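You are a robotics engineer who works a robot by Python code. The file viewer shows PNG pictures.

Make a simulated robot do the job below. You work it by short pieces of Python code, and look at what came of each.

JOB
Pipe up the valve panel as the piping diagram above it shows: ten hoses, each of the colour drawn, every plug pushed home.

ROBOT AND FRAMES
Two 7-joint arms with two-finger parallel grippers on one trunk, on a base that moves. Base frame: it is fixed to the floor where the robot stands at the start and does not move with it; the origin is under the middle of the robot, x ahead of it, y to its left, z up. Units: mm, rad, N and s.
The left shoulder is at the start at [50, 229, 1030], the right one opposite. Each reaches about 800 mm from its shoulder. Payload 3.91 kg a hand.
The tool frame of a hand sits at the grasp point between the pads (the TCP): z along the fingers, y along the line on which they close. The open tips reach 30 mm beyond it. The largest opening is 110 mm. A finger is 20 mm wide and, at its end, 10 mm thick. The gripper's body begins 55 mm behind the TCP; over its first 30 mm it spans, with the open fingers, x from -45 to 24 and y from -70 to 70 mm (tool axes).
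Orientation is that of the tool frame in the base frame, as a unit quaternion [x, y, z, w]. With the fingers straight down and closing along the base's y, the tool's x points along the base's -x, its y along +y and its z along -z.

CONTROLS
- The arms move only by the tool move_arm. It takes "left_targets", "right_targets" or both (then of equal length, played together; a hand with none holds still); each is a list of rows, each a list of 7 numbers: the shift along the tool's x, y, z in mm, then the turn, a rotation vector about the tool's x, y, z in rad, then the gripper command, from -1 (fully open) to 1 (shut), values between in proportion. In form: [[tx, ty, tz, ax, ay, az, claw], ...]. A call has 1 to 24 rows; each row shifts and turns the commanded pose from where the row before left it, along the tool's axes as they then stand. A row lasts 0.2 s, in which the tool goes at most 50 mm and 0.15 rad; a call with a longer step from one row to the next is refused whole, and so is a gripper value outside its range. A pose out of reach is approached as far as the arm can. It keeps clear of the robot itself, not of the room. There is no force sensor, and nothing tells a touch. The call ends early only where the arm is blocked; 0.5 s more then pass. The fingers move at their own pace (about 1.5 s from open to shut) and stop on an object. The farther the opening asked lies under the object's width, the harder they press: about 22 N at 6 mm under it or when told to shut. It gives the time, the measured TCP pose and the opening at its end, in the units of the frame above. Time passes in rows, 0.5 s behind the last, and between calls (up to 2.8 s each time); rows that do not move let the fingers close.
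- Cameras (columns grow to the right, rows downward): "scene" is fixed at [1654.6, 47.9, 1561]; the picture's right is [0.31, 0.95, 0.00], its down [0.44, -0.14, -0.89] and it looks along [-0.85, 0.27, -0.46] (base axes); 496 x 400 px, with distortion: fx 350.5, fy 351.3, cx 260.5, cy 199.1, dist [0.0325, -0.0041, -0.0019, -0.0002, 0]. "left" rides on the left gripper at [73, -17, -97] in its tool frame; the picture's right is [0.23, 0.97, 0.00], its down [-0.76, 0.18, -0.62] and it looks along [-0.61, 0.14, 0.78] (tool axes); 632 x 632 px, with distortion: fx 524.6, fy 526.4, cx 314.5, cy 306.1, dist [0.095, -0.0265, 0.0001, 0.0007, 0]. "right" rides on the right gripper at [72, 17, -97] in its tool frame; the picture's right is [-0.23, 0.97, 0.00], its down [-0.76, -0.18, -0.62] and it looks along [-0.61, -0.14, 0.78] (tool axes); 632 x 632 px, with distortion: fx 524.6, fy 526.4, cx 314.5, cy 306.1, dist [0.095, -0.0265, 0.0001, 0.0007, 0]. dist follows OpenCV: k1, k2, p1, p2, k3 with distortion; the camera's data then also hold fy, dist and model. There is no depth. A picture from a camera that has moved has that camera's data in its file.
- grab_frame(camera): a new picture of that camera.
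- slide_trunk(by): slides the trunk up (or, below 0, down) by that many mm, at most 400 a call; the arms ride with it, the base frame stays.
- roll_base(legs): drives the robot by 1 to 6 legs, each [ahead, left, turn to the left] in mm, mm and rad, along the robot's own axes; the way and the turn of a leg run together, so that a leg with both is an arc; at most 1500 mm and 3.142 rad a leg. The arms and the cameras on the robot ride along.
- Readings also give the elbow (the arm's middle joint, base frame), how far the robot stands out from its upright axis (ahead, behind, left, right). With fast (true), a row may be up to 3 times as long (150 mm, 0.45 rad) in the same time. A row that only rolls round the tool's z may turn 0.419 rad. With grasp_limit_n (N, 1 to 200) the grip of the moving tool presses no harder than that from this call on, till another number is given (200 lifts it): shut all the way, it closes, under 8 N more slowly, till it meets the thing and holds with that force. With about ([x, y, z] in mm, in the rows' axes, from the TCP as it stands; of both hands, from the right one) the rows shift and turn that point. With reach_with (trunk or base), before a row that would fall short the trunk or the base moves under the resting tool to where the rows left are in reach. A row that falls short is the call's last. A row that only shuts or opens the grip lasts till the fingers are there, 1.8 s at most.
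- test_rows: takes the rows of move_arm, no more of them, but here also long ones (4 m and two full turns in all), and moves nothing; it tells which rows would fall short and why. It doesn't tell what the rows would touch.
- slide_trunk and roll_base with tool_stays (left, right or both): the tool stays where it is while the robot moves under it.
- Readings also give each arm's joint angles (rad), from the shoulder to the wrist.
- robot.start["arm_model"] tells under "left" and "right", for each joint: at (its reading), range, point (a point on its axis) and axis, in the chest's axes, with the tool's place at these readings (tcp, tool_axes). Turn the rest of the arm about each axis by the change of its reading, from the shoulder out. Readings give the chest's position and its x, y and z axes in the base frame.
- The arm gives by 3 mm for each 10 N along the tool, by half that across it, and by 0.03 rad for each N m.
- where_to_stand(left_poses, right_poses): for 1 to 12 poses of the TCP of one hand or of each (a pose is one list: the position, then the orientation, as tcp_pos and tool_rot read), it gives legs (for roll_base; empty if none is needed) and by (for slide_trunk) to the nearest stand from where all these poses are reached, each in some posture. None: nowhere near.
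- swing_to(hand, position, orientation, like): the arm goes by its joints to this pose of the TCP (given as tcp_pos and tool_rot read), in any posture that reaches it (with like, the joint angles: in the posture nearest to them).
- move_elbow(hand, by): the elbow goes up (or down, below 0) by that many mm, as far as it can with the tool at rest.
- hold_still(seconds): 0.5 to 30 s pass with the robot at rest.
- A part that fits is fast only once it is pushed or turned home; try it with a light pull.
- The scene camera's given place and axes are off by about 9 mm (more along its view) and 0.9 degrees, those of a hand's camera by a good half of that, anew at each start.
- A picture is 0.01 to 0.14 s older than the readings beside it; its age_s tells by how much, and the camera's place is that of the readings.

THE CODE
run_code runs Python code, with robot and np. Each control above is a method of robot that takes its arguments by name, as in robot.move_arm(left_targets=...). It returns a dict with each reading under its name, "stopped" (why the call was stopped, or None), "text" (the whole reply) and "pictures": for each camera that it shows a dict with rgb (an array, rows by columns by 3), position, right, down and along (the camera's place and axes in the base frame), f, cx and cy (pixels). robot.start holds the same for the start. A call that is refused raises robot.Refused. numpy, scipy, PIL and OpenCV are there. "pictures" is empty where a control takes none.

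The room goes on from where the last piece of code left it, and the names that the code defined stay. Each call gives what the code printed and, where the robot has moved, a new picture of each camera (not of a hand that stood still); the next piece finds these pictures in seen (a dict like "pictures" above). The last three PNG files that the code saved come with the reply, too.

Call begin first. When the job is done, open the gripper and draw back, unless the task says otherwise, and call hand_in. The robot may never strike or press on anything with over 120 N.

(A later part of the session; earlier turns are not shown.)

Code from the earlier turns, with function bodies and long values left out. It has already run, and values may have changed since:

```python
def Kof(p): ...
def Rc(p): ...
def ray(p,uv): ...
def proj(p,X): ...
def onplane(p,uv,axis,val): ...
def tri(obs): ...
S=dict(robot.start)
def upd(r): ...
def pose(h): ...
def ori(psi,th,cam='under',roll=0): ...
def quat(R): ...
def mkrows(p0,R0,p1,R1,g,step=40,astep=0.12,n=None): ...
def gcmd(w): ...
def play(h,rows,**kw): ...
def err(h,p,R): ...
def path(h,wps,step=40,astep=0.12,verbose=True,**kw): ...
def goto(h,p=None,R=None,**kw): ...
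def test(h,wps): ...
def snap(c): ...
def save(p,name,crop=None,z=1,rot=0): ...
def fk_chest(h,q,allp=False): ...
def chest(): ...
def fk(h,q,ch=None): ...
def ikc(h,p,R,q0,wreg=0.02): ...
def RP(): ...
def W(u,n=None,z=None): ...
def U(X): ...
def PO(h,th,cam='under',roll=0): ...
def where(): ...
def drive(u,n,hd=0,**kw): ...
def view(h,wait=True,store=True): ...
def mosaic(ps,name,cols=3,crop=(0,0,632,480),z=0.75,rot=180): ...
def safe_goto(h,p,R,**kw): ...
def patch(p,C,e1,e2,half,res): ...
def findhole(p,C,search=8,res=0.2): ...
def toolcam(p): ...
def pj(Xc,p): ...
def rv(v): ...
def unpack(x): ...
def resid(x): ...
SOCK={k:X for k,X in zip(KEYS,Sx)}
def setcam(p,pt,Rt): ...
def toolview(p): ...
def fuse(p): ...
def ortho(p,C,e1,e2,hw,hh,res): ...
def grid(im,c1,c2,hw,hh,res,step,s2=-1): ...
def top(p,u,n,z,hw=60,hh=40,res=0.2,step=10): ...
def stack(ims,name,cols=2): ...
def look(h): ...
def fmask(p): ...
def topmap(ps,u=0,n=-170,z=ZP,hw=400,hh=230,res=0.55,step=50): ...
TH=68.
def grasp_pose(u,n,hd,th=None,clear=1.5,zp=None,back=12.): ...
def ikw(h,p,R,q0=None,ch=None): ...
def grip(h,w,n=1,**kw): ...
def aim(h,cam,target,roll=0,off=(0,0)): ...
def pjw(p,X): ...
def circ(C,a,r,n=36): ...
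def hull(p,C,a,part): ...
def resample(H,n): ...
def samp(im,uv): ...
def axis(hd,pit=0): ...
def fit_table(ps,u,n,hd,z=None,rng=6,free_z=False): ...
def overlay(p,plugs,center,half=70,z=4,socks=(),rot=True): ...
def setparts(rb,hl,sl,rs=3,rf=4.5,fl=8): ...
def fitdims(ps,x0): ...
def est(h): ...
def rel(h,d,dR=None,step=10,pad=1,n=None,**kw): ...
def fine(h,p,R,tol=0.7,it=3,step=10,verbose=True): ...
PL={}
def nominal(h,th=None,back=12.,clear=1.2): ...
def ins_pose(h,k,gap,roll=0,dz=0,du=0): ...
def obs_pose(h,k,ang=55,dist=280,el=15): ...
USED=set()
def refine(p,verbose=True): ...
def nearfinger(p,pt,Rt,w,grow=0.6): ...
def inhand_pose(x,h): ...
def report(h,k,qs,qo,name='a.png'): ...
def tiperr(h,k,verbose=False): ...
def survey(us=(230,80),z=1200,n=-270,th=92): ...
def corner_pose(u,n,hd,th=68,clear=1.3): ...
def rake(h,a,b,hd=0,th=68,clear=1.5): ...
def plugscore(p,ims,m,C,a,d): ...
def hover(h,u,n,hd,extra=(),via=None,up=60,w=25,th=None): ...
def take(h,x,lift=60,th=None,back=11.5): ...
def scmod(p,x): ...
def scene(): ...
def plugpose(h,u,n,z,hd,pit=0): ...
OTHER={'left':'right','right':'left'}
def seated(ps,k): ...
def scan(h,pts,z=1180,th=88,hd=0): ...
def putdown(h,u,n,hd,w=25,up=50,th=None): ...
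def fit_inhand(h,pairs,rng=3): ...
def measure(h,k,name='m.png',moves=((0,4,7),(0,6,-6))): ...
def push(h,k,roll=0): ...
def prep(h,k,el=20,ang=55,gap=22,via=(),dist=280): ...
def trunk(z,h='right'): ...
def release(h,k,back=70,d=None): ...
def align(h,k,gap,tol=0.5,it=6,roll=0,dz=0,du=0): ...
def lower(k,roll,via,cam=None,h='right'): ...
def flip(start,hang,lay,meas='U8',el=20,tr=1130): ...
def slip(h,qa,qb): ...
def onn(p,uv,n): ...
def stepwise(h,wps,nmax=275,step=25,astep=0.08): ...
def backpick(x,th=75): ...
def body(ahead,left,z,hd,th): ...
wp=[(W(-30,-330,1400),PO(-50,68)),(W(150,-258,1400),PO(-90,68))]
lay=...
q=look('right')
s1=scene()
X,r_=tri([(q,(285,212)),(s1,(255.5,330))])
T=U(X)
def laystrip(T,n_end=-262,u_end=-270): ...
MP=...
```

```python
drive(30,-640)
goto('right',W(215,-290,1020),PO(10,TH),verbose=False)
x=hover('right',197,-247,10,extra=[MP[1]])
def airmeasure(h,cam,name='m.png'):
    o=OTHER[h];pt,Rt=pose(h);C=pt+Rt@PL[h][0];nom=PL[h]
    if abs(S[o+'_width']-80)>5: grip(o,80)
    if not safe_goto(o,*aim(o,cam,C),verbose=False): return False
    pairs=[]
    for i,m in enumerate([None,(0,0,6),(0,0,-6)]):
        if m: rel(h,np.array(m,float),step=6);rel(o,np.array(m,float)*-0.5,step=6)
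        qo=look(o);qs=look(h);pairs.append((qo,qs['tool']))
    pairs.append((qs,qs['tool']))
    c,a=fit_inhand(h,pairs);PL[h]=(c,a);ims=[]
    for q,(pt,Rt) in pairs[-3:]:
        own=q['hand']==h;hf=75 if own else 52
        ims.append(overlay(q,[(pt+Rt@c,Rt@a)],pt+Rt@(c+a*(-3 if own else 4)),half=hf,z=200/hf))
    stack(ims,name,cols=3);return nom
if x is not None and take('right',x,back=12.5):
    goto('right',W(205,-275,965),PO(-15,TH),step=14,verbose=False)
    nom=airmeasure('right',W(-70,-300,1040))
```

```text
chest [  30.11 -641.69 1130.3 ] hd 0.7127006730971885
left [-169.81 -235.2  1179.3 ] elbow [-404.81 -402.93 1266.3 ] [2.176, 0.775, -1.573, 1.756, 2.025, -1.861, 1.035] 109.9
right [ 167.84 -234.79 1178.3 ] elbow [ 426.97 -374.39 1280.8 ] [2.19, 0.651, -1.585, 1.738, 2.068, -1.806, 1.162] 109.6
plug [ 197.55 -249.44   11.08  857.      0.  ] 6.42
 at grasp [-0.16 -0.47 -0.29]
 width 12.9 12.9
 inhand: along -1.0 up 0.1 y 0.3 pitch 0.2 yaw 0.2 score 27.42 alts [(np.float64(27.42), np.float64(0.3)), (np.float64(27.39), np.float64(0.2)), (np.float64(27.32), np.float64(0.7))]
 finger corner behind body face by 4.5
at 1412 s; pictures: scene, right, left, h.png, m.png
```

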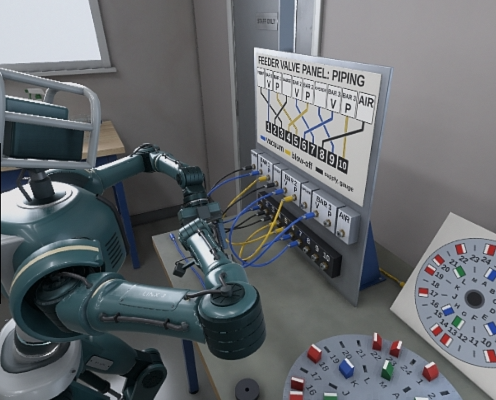

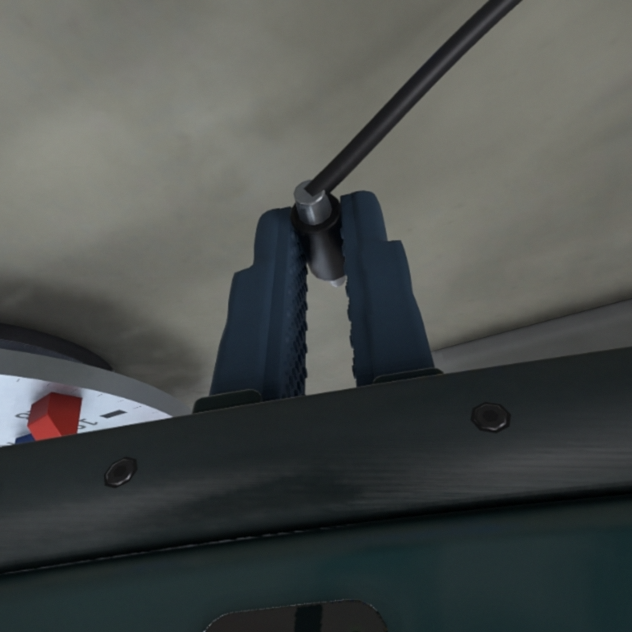

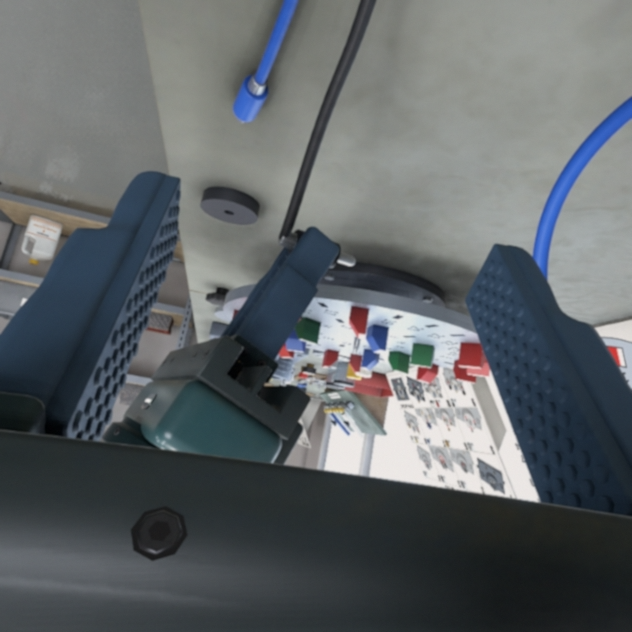

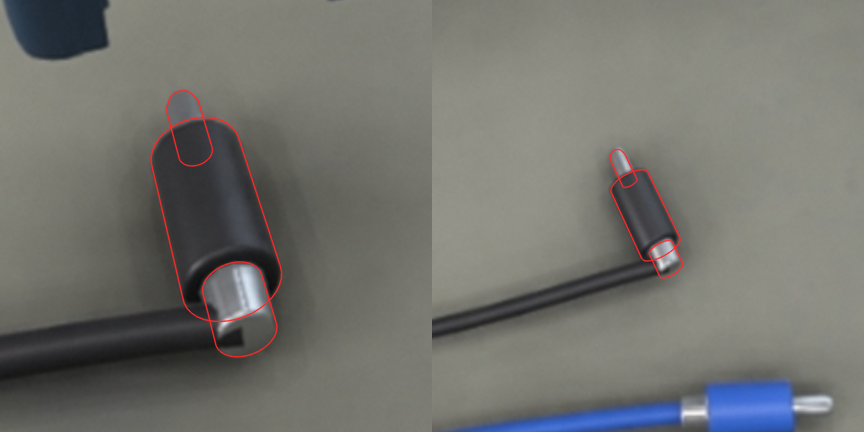

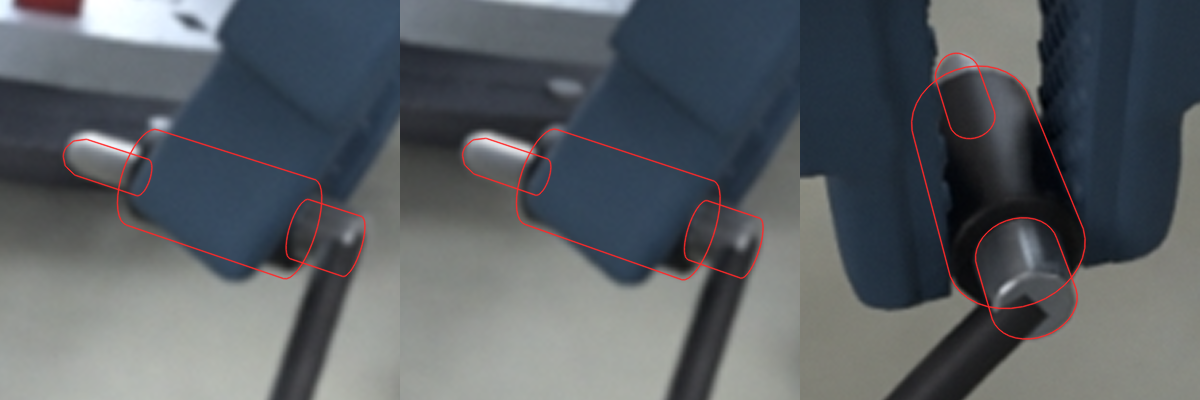

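```python
PL['right']=inhand_pose([0,0.3,-0.2,0,0],'right')
path('left',[(W(-60,-300,1130),PO(-60,55)),(W(-150,-280,1200),PO(-20,62))],verbose=False)
def lowerfront(k,roll,via,cam):
    h='right';wp=list(via)+[ins_pose(h,k,16,roll=roll)]
    t=test(h,wp+[ins_pose(h,k,-22,roll=roll)])
    if 'every' not in t: print(t);return False
    path(h,wp,step=12,astep=0.06,verbose=False)
    safe_goto('left',*aim('left',cam,SOCK[k]),verbose=False)
    e,qs=tiperr(h,k,True);qo=refine(look('left'));report(h,k,qs,qo,'m.png');return True
lowerfront('L8',72,[ins_pose('right','L9',230,roll=72,du=30,dz=-5),ins_pose('right','L9',120,roll=72,du=30,dz=-15),ins_pose('right','L9',22,roll=72,du=20,dz=-5)],W(-30,-340,1180));where()
```

```text
left at [784.6, 175.7, 1125.3] err [-1.34  3.23 -2.69] [-0.48  0.3   0.08] w 80.1
 refine right no holes
 refine left ['U7', 'L9', 'U9'] [-0.38  0.26  0.2 ] res 0.03641471631217996
 tip (u,n,z) from L8 [  1.5  -16.45  -1.02] axis [-0.11 57.3  -0.06]
chest [  30.37 -641.33 1127.2 ] hd 0.7127006730971885
left [   0.56 -238.29 1123.9 ] elbow [-340.94 -344.63 1245.8 ] [2.014, 0.525, -1.471, 1.976, 1.717, -1.415, 1.021] 80.1
right [134.56 -53.71 941.2 ] elbow [ 463.46 -379.25 1022.2 ] [1.079, 0.789, -1.236, 1.45, 2.372, -0.578, 0.22] 12.9
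at 1428 s; pictures: scene, right, left, m.png
```

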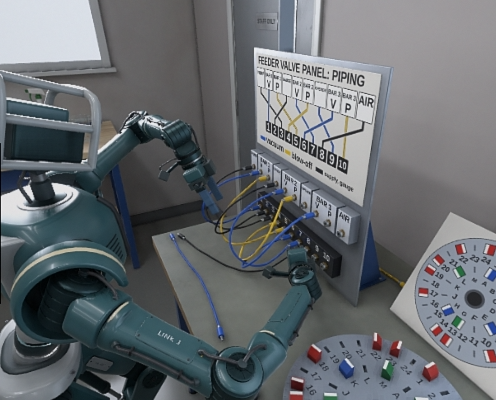

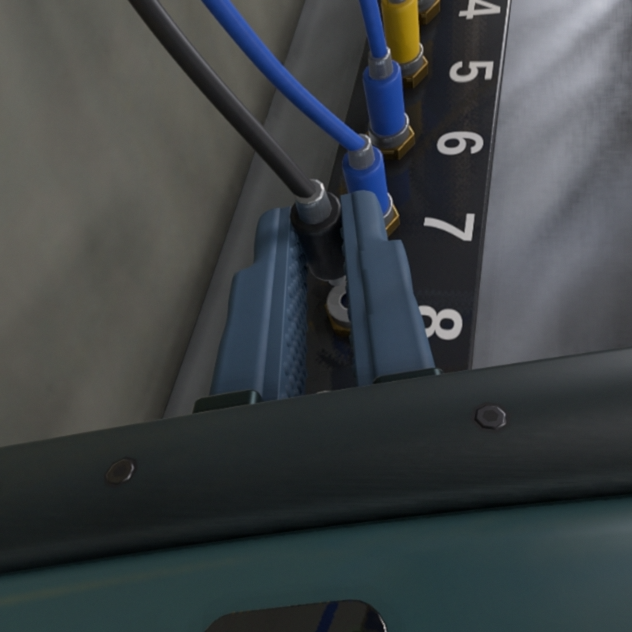

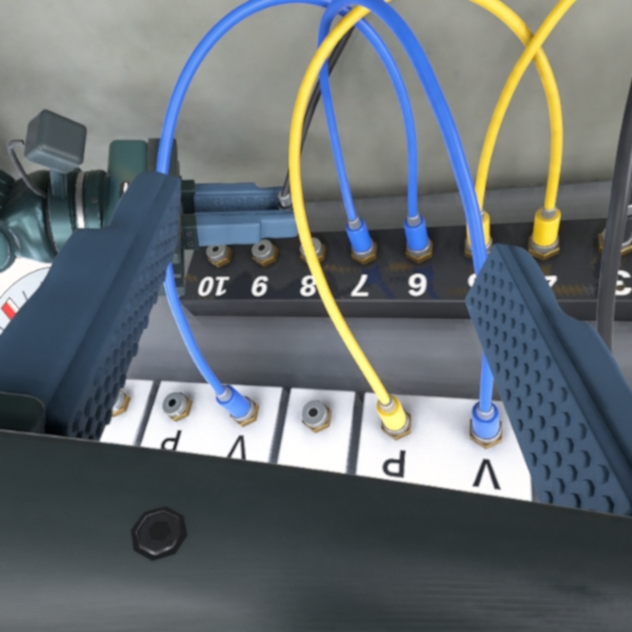

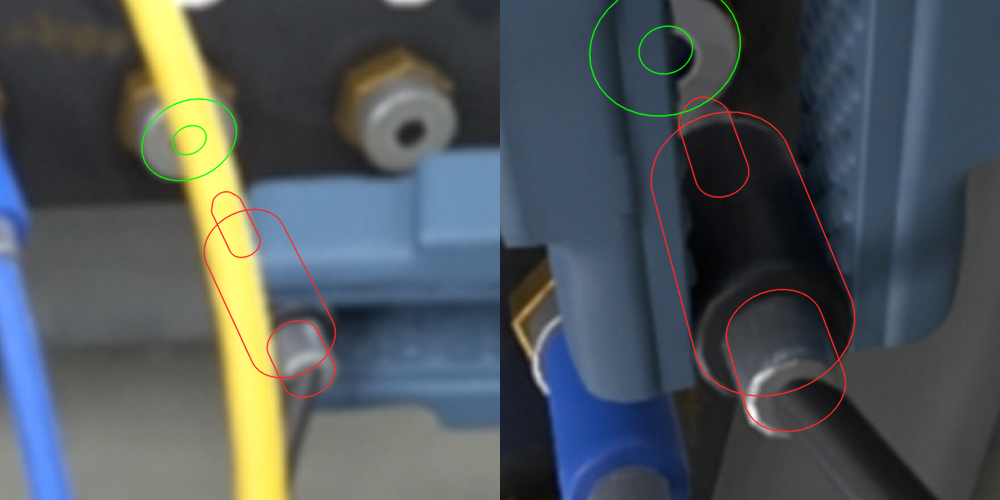

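```python
if push('right','L8',roll=72):
    release('right','L8',d=(75,-15,12))
    path('right',[(W(250,-130,1000),PO(20,55)),(W(260,-220,1150),PO(0,75))],verbose=False)
    goto('left',W(-150,-340,1190),PO(0,86),verbose=False);grip('left',110)
    goto('right',W(170,-340,1180),PO(0,86),verbose=False);grip('right',110)
    MP=[look('left'),look('right')]
    save(topmap(MP,u=20,n=-230,hw=380,hh=150,res=0.6),'a.png')
```

```text
align [1.7, 1.5, 0.6, 0.7, 0.7, 0.7, 0.3] [-0.22 -2.76  0.21]
 push 5.5 [0.16 2.93 0.91] (0, -1, 0.99)
 push 10.5 [-0.71  6.99 -0.09] (0, -1, 0.99)
 push 14.5 [-0.    8.82  0.37] (0, -1, 0.99)
 push 17.5 [-0.74 12.15 -0.39] (0, -1, 0.99)
 push 19.5 [-1.05 13.06  0.28] (0, -1, 0.99)
 pull 10.3 [ 0.14 13.46  0.21] (0, -1, 0.99)
L8 gap to socket -0.5 -0.1
left at [651.6, 47.3, 1192.4] err [-0.49 -3.28  2.4 ] [0.23 0.02 0.12] w 80.1
at 1458 s; pictures: scene, right, left, s.png, a.png
```

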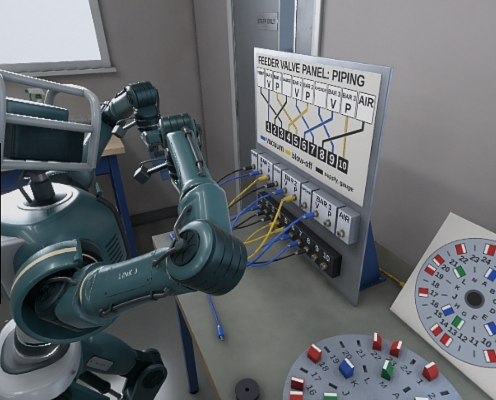

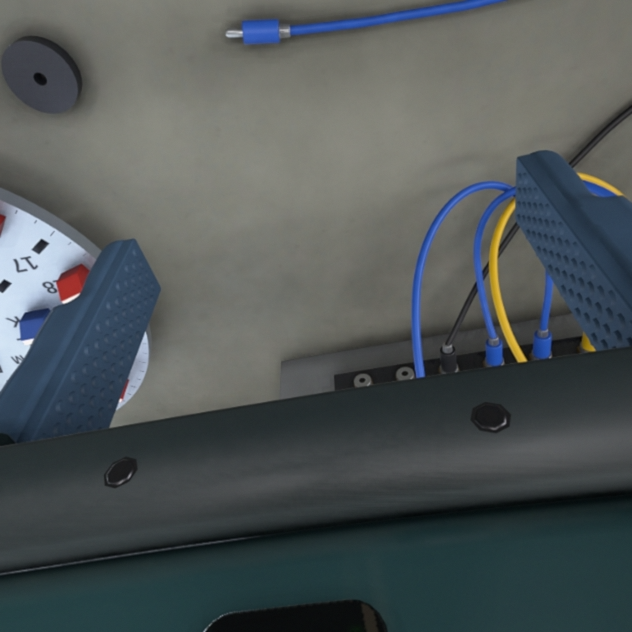

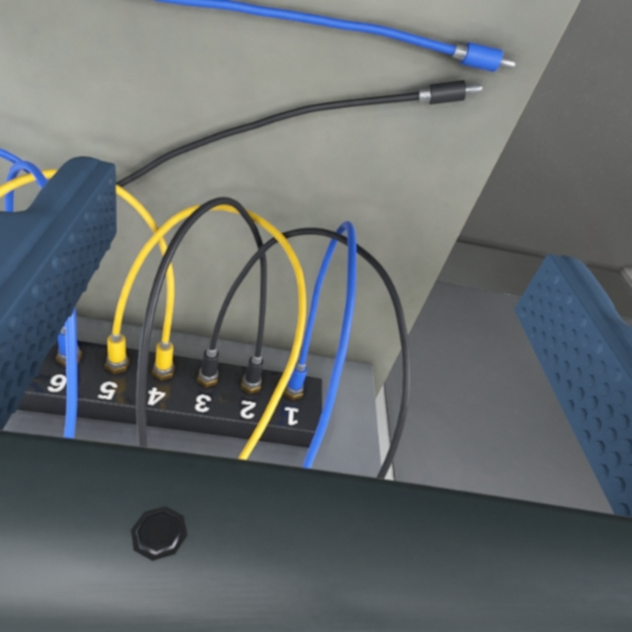

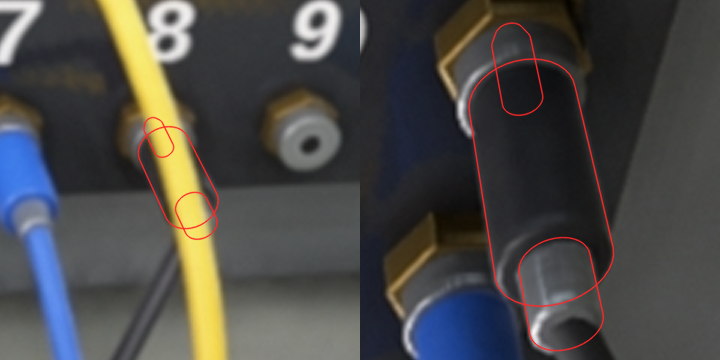

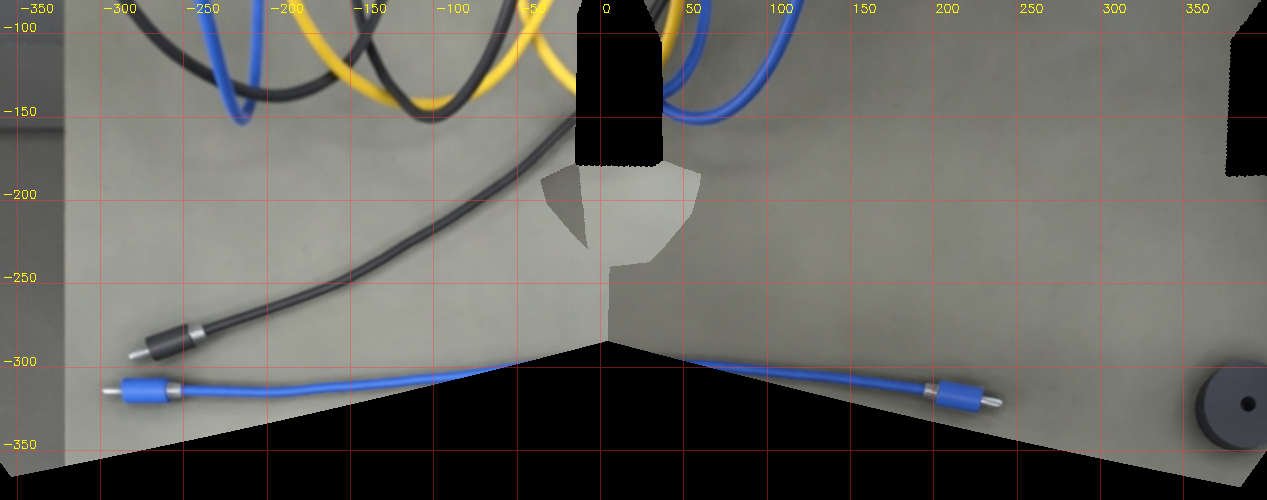

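```python
goto('left',W(-200,-300,1190),PO(-10,68),verbose=False)
drive(-20,-700)
x=hover('right',216,-318,-98,extra=[MP[1]],via=[(W(195,-320,1020),PO(-85,TH))])
if x is not None and take('right',x,back=12.5):
    goto('right',W(205,-280,965),PO(-20,TH),step=14,astep=0.07,verbose=False)
    drive(30,-640,tool_stays='right')
    nom=airmeasure('right',W(-70,-290,1060))
```

```text
chest [ -19.55 -702.98 1127.  ] hd 0.7249712258889218
left [-246.45 -360.43 1189.2 ] elbow [-511.28 -525.28 1232.3 ] [2.206, 1.056, -1.367, 2.138, 1.958, -1.794, 0.977] 110.1
right [ 121.9  -399.59 1179.5 ] elbow [ 405.42 -460.56 1275.3 ] [2.236, 0.754, -1.422, 2.056, 2.238, -1.831, 1.438] 110.0
plug [ 214.68 -317.82 -100.04  857.      0.  ] 7.32
 at grasp [ 1.86 -1.65  0.07]
 width 12.7 12.7
chest [  31.9  -638.74 1125.8 ] hd 0.7193259453118941
left [-196.4  -296.66 1189.8 ] elbow [-459.31 -462.23 1228.4 ] [2.21, 1.054, -1.365, 2.133, 1.96, -1.796, 0.977] 110.1
right [ 206.48 -279.19  964.8 ] elbow [ 462.6  -376.37 1240.9 ] [2.122, 0.782, -2.079, 2.426, 1.381, -1.361, 1.981] 12.7
 inhand: along 0.7 up 1.0 y 0.0 pitch 0.7 yaw -0.1 score 26.53 alts [(np.float64(26.45), np.float64(2.1)), (np.float64(26.44), np.float64(2.1)), (np.float64(26.24), np.float64(3.3))]
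 finger corner behind body face by 3.8
at 1490 s; pictures: scene, right, left, h.png, m.png
```

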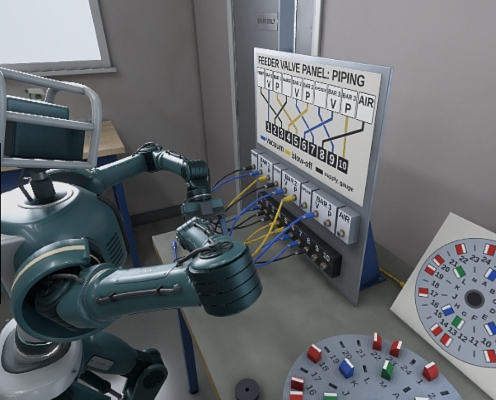

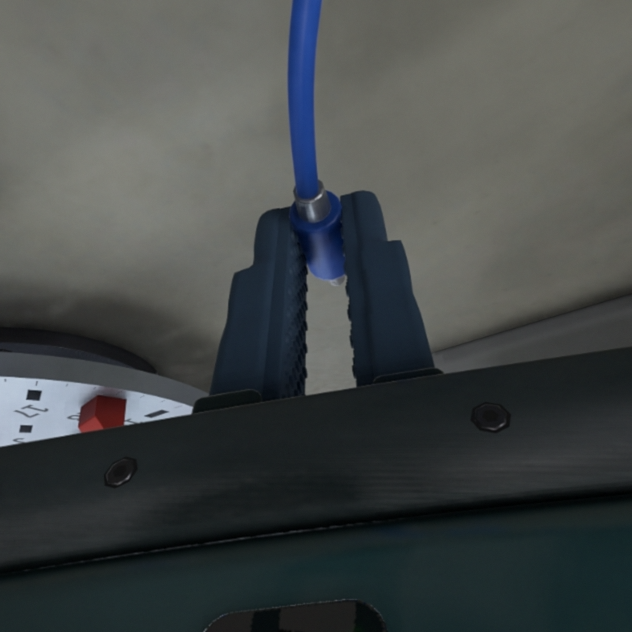

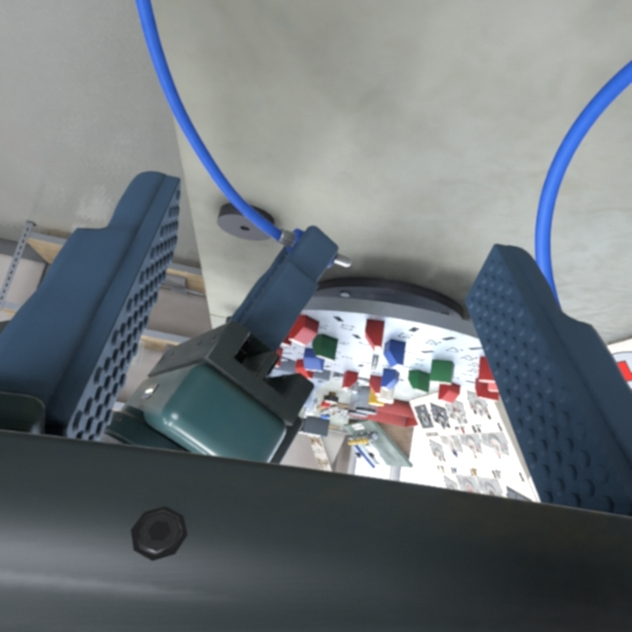

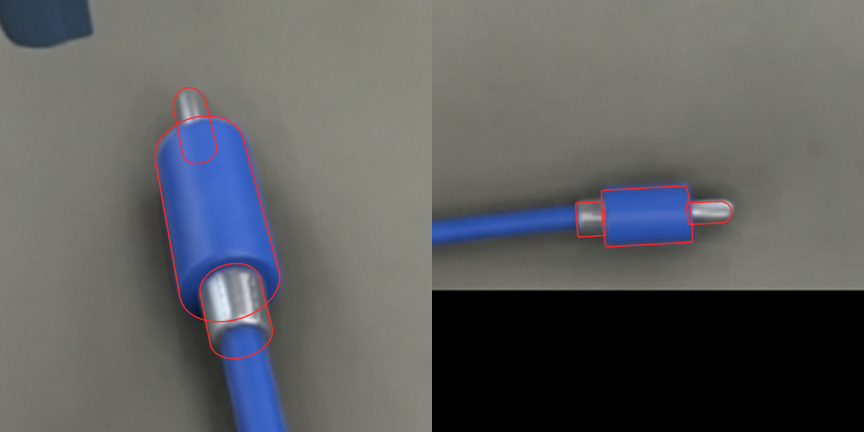

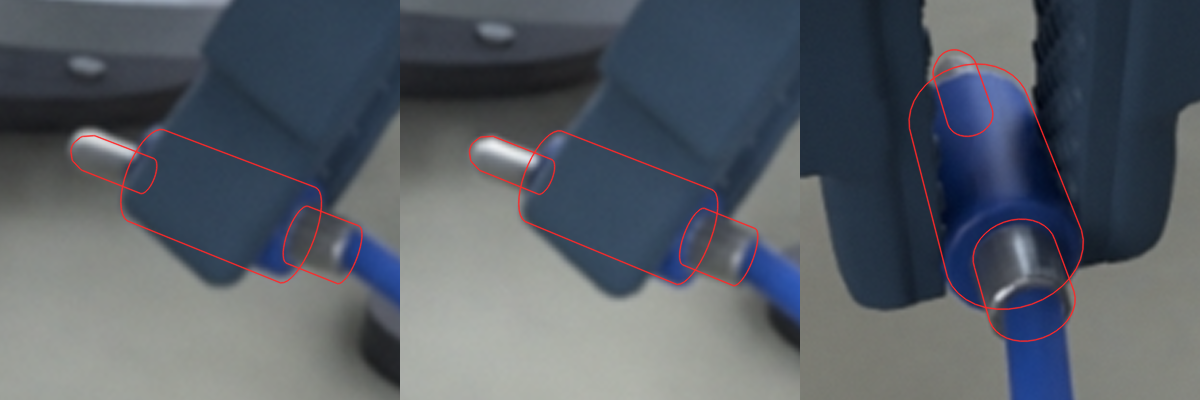

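```python
PL['right']=inhand_pose([0,-0.4,0,-0.4/3,0],'right')
path('left',[(W(-60,-300,1150),PO(-60,55)),(W(-120,-280,1200),PO(-20,62))],verbose=False)
lowerfront('L9',60,[ins_pose('right','L10',190,roll=55,du=15,dz=0),ins_pose('right','L10',110,roll=60,du=10,dz=-10),ins_pose('right','L10',22,roll=60,du=0,dz=-3)],W(60,-340,1180));where()
```

```text
refine right no holes
 refine left ['U7', 'L9', 'U9', 'U10'] [ 0.18 -0.29  0.06] res 0.09849598324106523
 tip (u,n,z) from L9 [ -0.77 -16.29  -0.95] axis [-0.03 57.3  -0.  ]
chest [  31.28 -638.84 1131.2 ] hd 0.7193259453118941
left [  76.61 -237.75 1123.5 ] elbow [-259.82 -320.7  1269.5 ] [2.032, 0.255, -1.501, 1.819, 1.674, -1.433, 1.248] 80.0
right [173.75 -53.13 946.5 ] elbow [ 482.16 -371.92 1100.7 ] [1.422, 0.878, -1.655, 1.48, 2.456, -0.557, 0.213] 12.7
at 1504 s; pictures: scene, right, left, m.png
```

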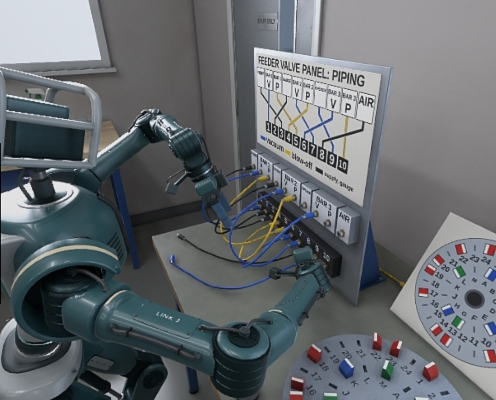

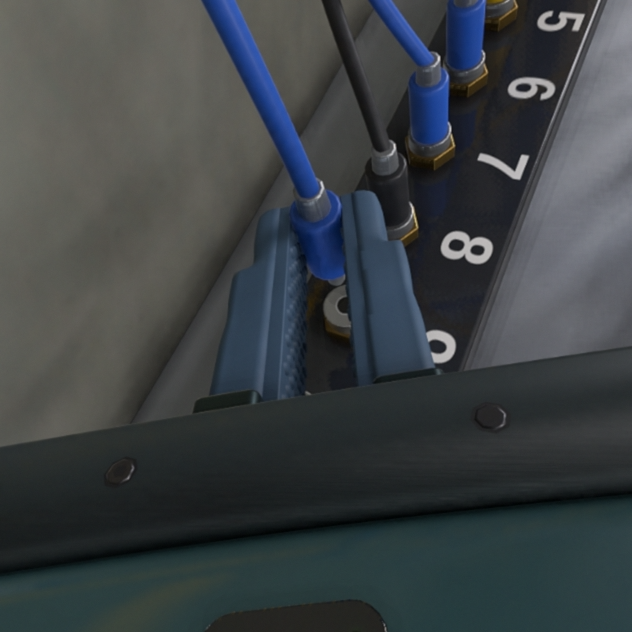

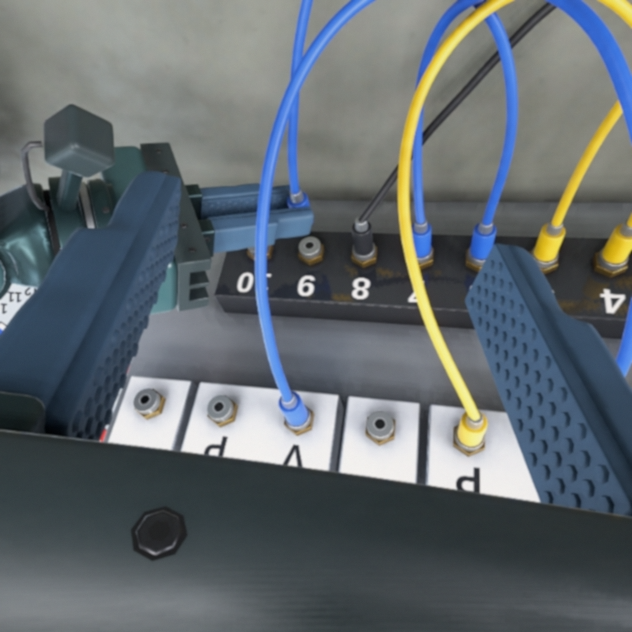

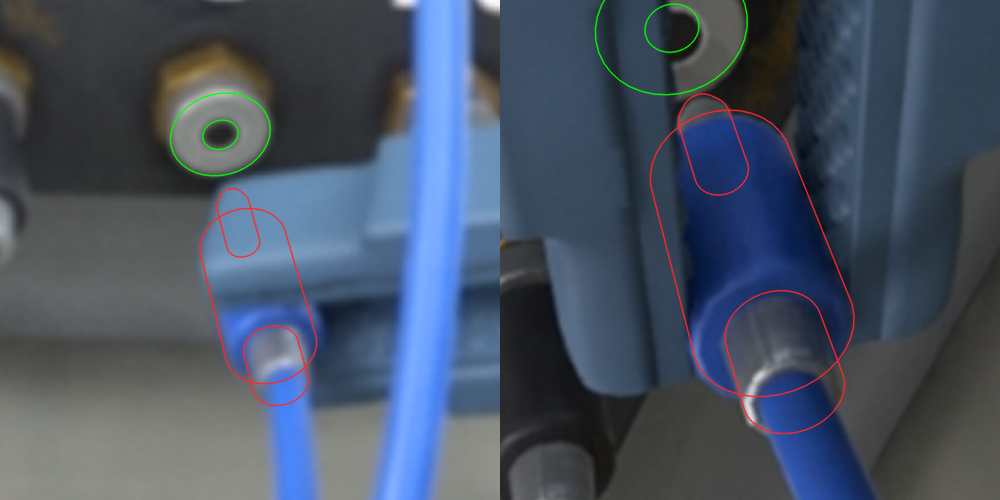

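```python
if push('right','L9',roll=60):
    release('right','L9',d=(65,-18,30))
    path('right',[(W(270,-130,1030),PO(20,55)),(W(270,-220,1160),PO(0,75))],verbose=False)
    goto('left',W(-120,-300,1200),PO(0,75),verbose=False)
    drive(0,-720)
    goto('left',W(-150,-400,1170),PO(0,86),verbose=False);grip('left',110)
    MP=[look('left')]
    save(topmap(MP,u=-100,n=-290,hw=260,hh=120,res=0.5),'a.png')
```

```text
align [1.2, 1.6, 1.1, 0.2] [-0.03 -3.16 -0.19]
 push 5.5 [-0.02  4.18  0.18] (0, -1, 0.99)
 push 10.5 [-0.83  7.49 -0.5 ] (0, -1, 0.98)
 push 14.5 [-0.72  9.86  0.08] (0, -1, 0.98)
 push 17.5 [-0.8  13.89 -0.3 ] (0, -1, 0.97)
 push 19.5 [-0.67 13.5   0.23] (0, -1, 0.98)
 pull 10.7 [-0.48 13.31 -0.27] (0, -1, 0.97)
L9 gap to socket -2.5 0.0
chest [   1.04 -719.16 1131.9 ] hd 0.8295260250020675
left [-150.4  -380.32 1200.5 ] elbow [-428.01 -487.42 1281.2 ] [2.224, 0.745, -1.391, 2.016, 2.04, -1.826, 1.351] 80.0
right [ 239.96 -297.74 1162.8 ] elbow [ 468.45 -515.77 1259.6 ] [2.321, 0.965, -1.768, 1.916, 1.899, -1.681, 0.951] 23.9
at 1531 s; pictures: scene, right, left, s.png, a.png
```

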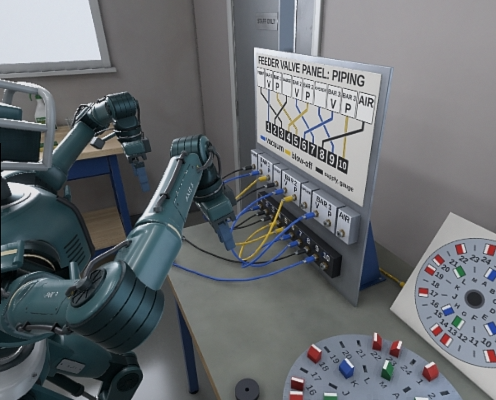

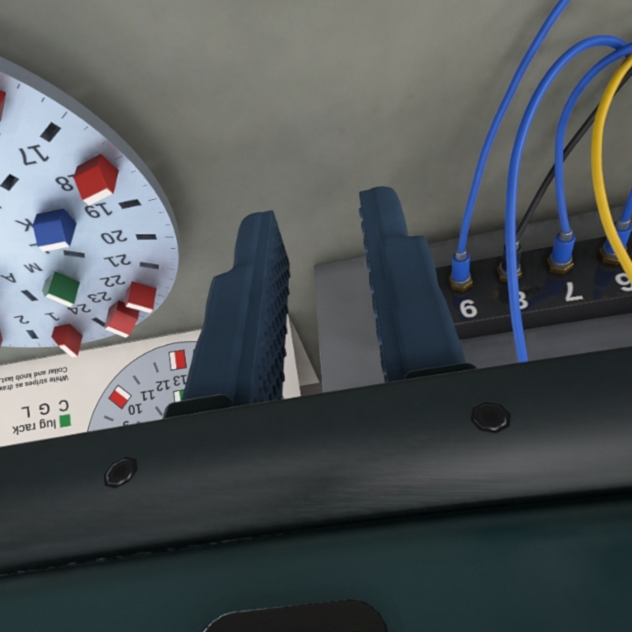

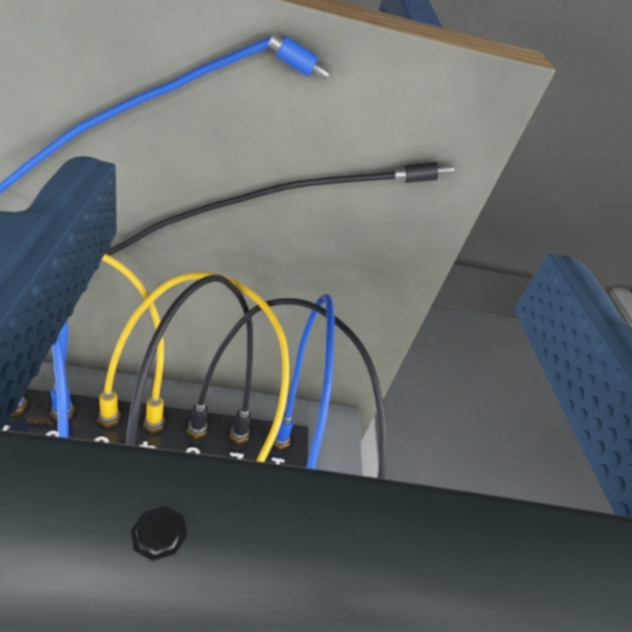

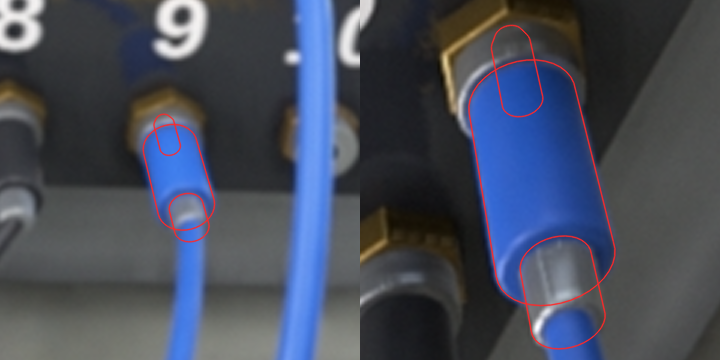

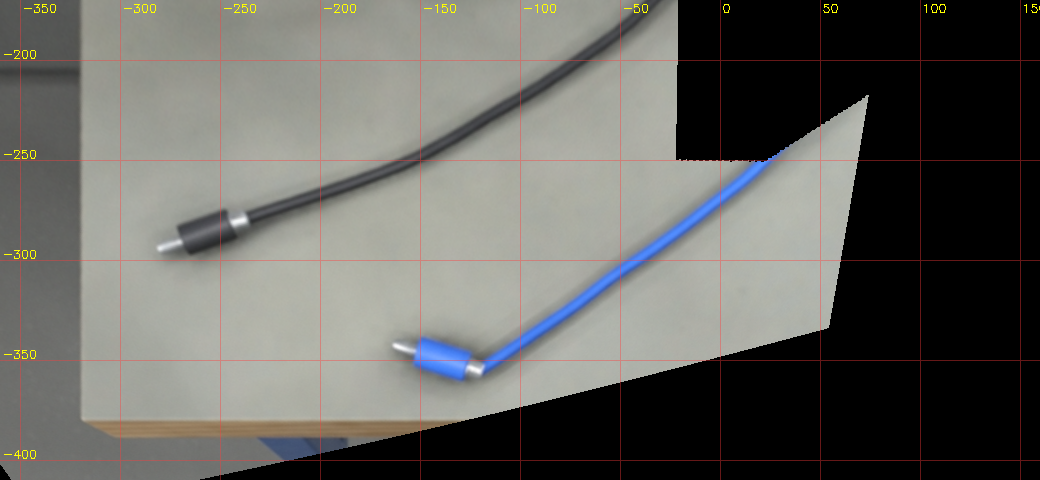

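```python
goto('left',W(-420,-330,1200),PO(0,70),verbose=False)
x=hover('right',-139,-349,74,extra=[MP[0]],via=[(W(60,-350,1140),PO(30,TH)),(W(-90,-365,1040),PO(70,TH))])
if x is not None and take('right',x,back=13,lift=50):
    path('right',[(W(-70,-330,1010),PO(55,TH)),(W(40,-300,1100),PO(20,TH))],step=16,astep=0.07,verbose=False)
    drive(-10,-625,tool_stays='right')
    goto('left',W(-230,-200,1220),PO(-30,60),verbose=False)
    prep('right','U7',el=24,via=[(W(84,-220,1135),PO(0,TH)),(W(84,-110,1120),PO(0,TH))])
```

```text
plug [-139.19 -349.1    72.82  857.      0.  ] 7.96
 at grasp [ 0.24 -0.07  0.01]
 width 12.8 12.8
chest [  -8.98 -625.88 1132.6 ] hd 0.8295260250020675
left [-431.73 -238.37 1202.7 ] elbow [-537.94 -509.04 1187.9 ] [2.201, 1.33, -1.461, 1.768, 1.724, -1.932, 0.461] 110.0
right [  39.8  -299.79 1098.2 ] elbow [ 359.82 -359.24 1302.6 ] [2.269, 0.555, -1.663, 2.271, 1.829, -1.337, 1.377] 12.8
 inhand: along 1.5 up -0.4 y -0.0 pitch -0.8 yaw -0.0 score 26.36 alts [(np.float64(26.36), np.float64(-0.9)), (np.float64(26.03), np.float64(0.6)), (np.float64(26.02), np.float64(0.7))]
 finger corner behind body face by 7.4
 tip (u,n,z) from U7 [  0.18 -12.96   0.52] axis [-0.26 57.3  -0.5 ]
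at 1565 s; pictures: scene, right, left, h.png, m.png
```

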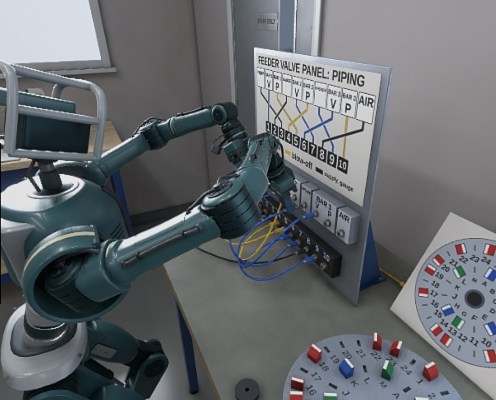

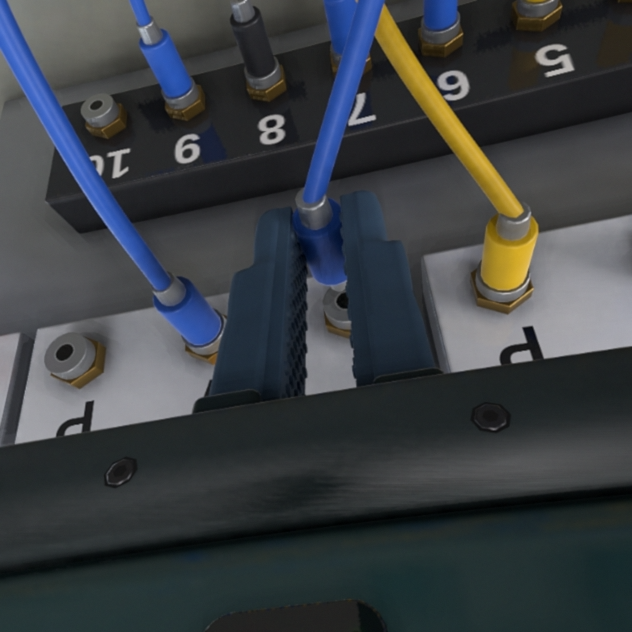

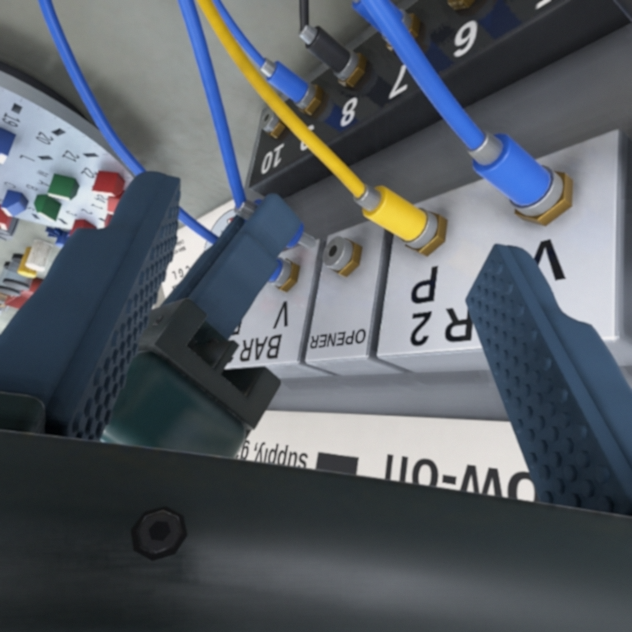

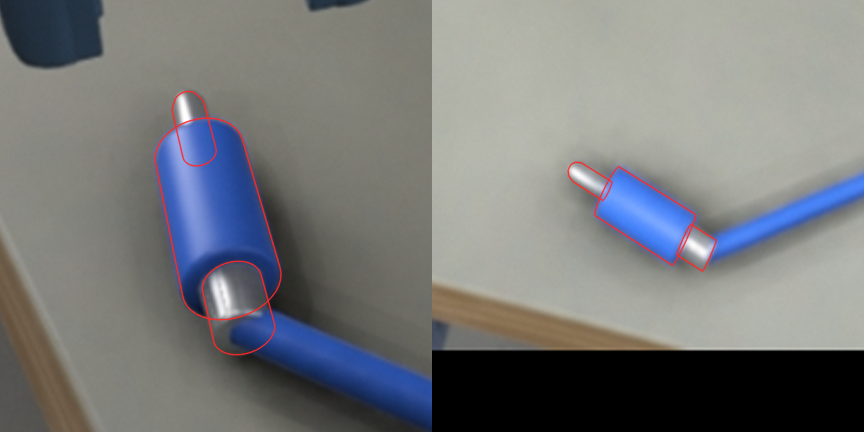

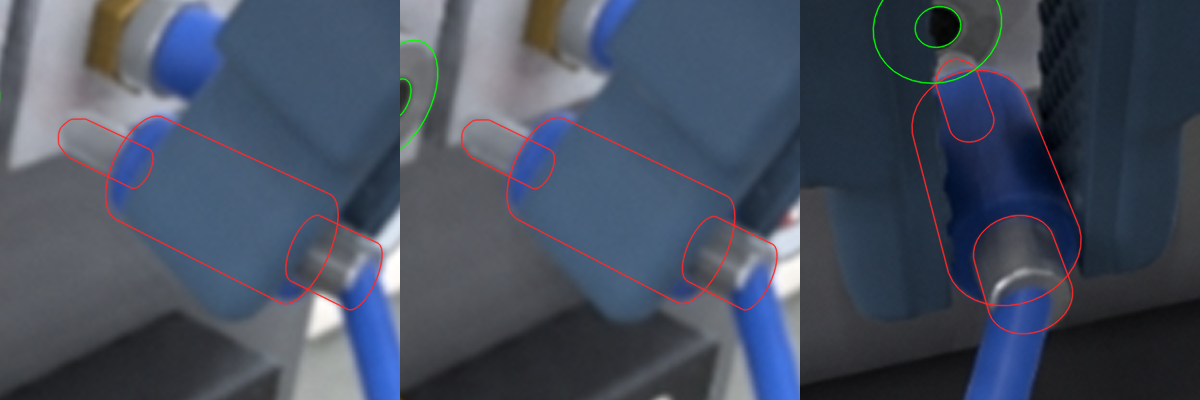

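```python
import inspect
print(where())
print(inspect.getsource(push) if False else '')
ql=look('left'); qs=scene()
print(PL['right'])
print(USED)
from PIL import Image
Image.fromarray(ql['rgb']).save('a.png'); Image.fromarray(qs['rgb']).save('b.png')
```

```text
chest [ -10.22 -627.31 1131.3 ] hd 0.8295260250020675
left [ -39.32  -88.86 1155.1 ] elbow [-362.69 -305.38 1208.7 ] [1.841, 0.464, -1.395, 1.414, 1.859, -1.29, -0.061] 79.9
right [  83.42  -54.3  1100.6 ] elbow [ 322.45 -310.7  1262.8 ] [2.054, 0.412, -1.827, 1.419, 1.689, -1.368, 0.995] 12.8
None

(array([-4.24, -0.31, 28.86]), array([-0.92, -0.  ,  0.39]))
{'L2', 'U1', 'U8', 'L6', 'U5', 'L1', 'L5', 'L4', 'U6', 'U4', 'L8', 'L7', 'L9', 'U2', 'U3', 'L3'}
at 1565 s; pictures: scene, a.png, b.png
```

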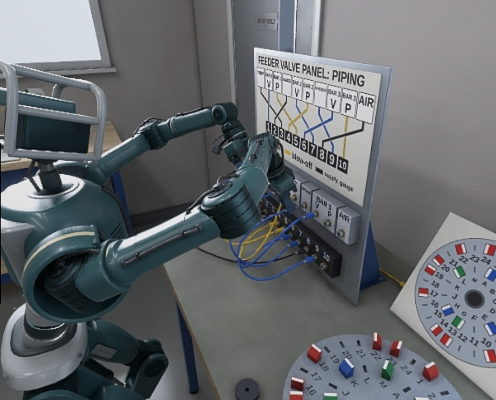

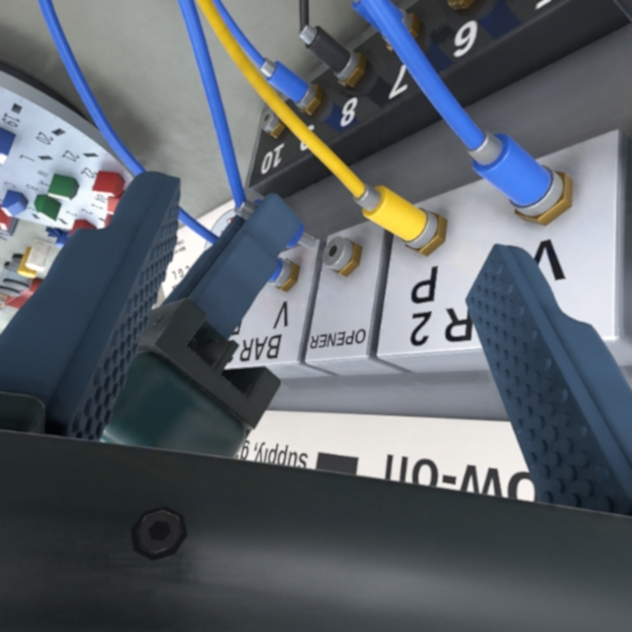

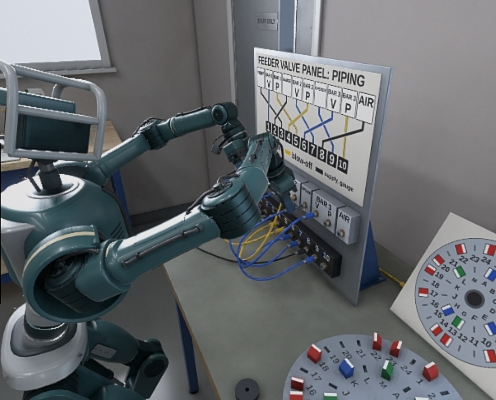

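```python
PL['right']=inhand_pose([0,0.2,0,1.3/3,0],'right')
print(PL['right'])
ok=push('right','U7')
print(ok)
if ok: release('right','U7')
print(where())
```

```text
(array([-4.32, -0.31, 28.68]), array([-0.93, -0.  ,  0.37]))
 align [1.3, 0.7, 0.6, 1.1, 0.8, 0.6, 1.1] [-0.6  -3.55 -0.87]
not aligned
False
chest [  -8.88 -625.29 1132.7 ] hd 0.8295260250020675
left [ -39.32  -88.86 1155.1 ] elbow [-360.91 -309.41 1213.6 ] [1.84, 0.464, -1.395, 1.415, 1.859, -1.29, -0.061] 79.9
right [  83.49  -44.39 1098.9 ] elbow [ 313.66 -306.14 1263.7 ] [2.046, 0.38, -1.841, 1.354, 1.714, -1.37, 0.962] 12.8
None
at 1572 s; pictures: scene, right
```

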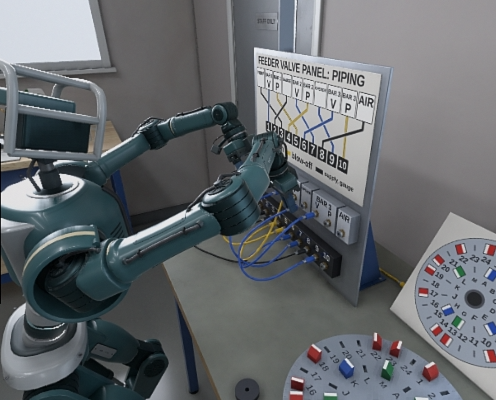

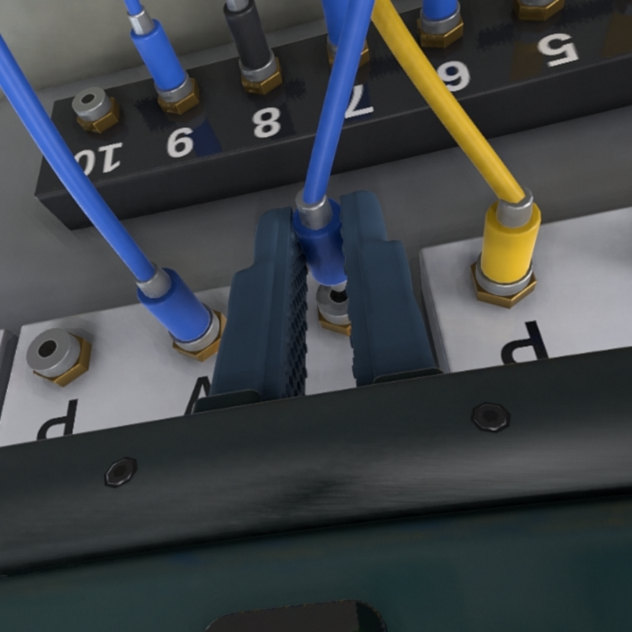

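```python
import dis
e,qs=tiperr('right','U7',True); qo=refine(look('left')); report('right','U7',qs,qo,'m.png')
ok=push('right','U7')
print(ok)
if ok: release('right','U7')
where()
```

```text
refine right ['U9', 'L10'] [-0.33  0.17  0.04] res 0.06374224520379812
 refine left ['U7'] [-0.27  0.22 -0.17] res 0.059348757678435504
 tip (u,n,z) from U7 [-0.53 -3.52 -0.88] axis [ 0.15 57.3  -0.25]
 align [1.0, 0.3] [ 0.08 -4.21  0.29]
 push 5.5 [-0.1   4.38 -0.39] (0, 0, 0.99)
 push 10.5 [-0.24  7.85 -0.23] (0, 0, 0.98)
 push 14.5 [-0.03  9.75 -0.53] (0, 0, 0.98)
 push 17.5 [ 0.03 13.64 -0.27] (0, 0, 0.97)
 push 19.5 [ 0.04 13.59 -0.16] (0, 0, 0.97)
 pull 10.8 [ 0.07 13.55 -0.01] (0, 0, 0.98)
True
U7 gap to socket -0.7 -1.6
chest [  -9.06 -625.77 1131.7 ] hd 0.8295260250020675
left [ -39.93  -88.86 1154.9 ] elbow [-363.1  -306.02 1212.6 ] [1.843, 0.463, -1.393, 1.414, 1.859, -1.292, -0.063] 79.9
right [  82.16  -53.29 1165.3 ] elbow [ 307.81 -317.36 1284.  ] [2.135, 0.356, -1.784, 1.265, 1.782, -1.492, 0.897] 24.2
at 1588 s; pictures: scene, right, m.png, s.png
```

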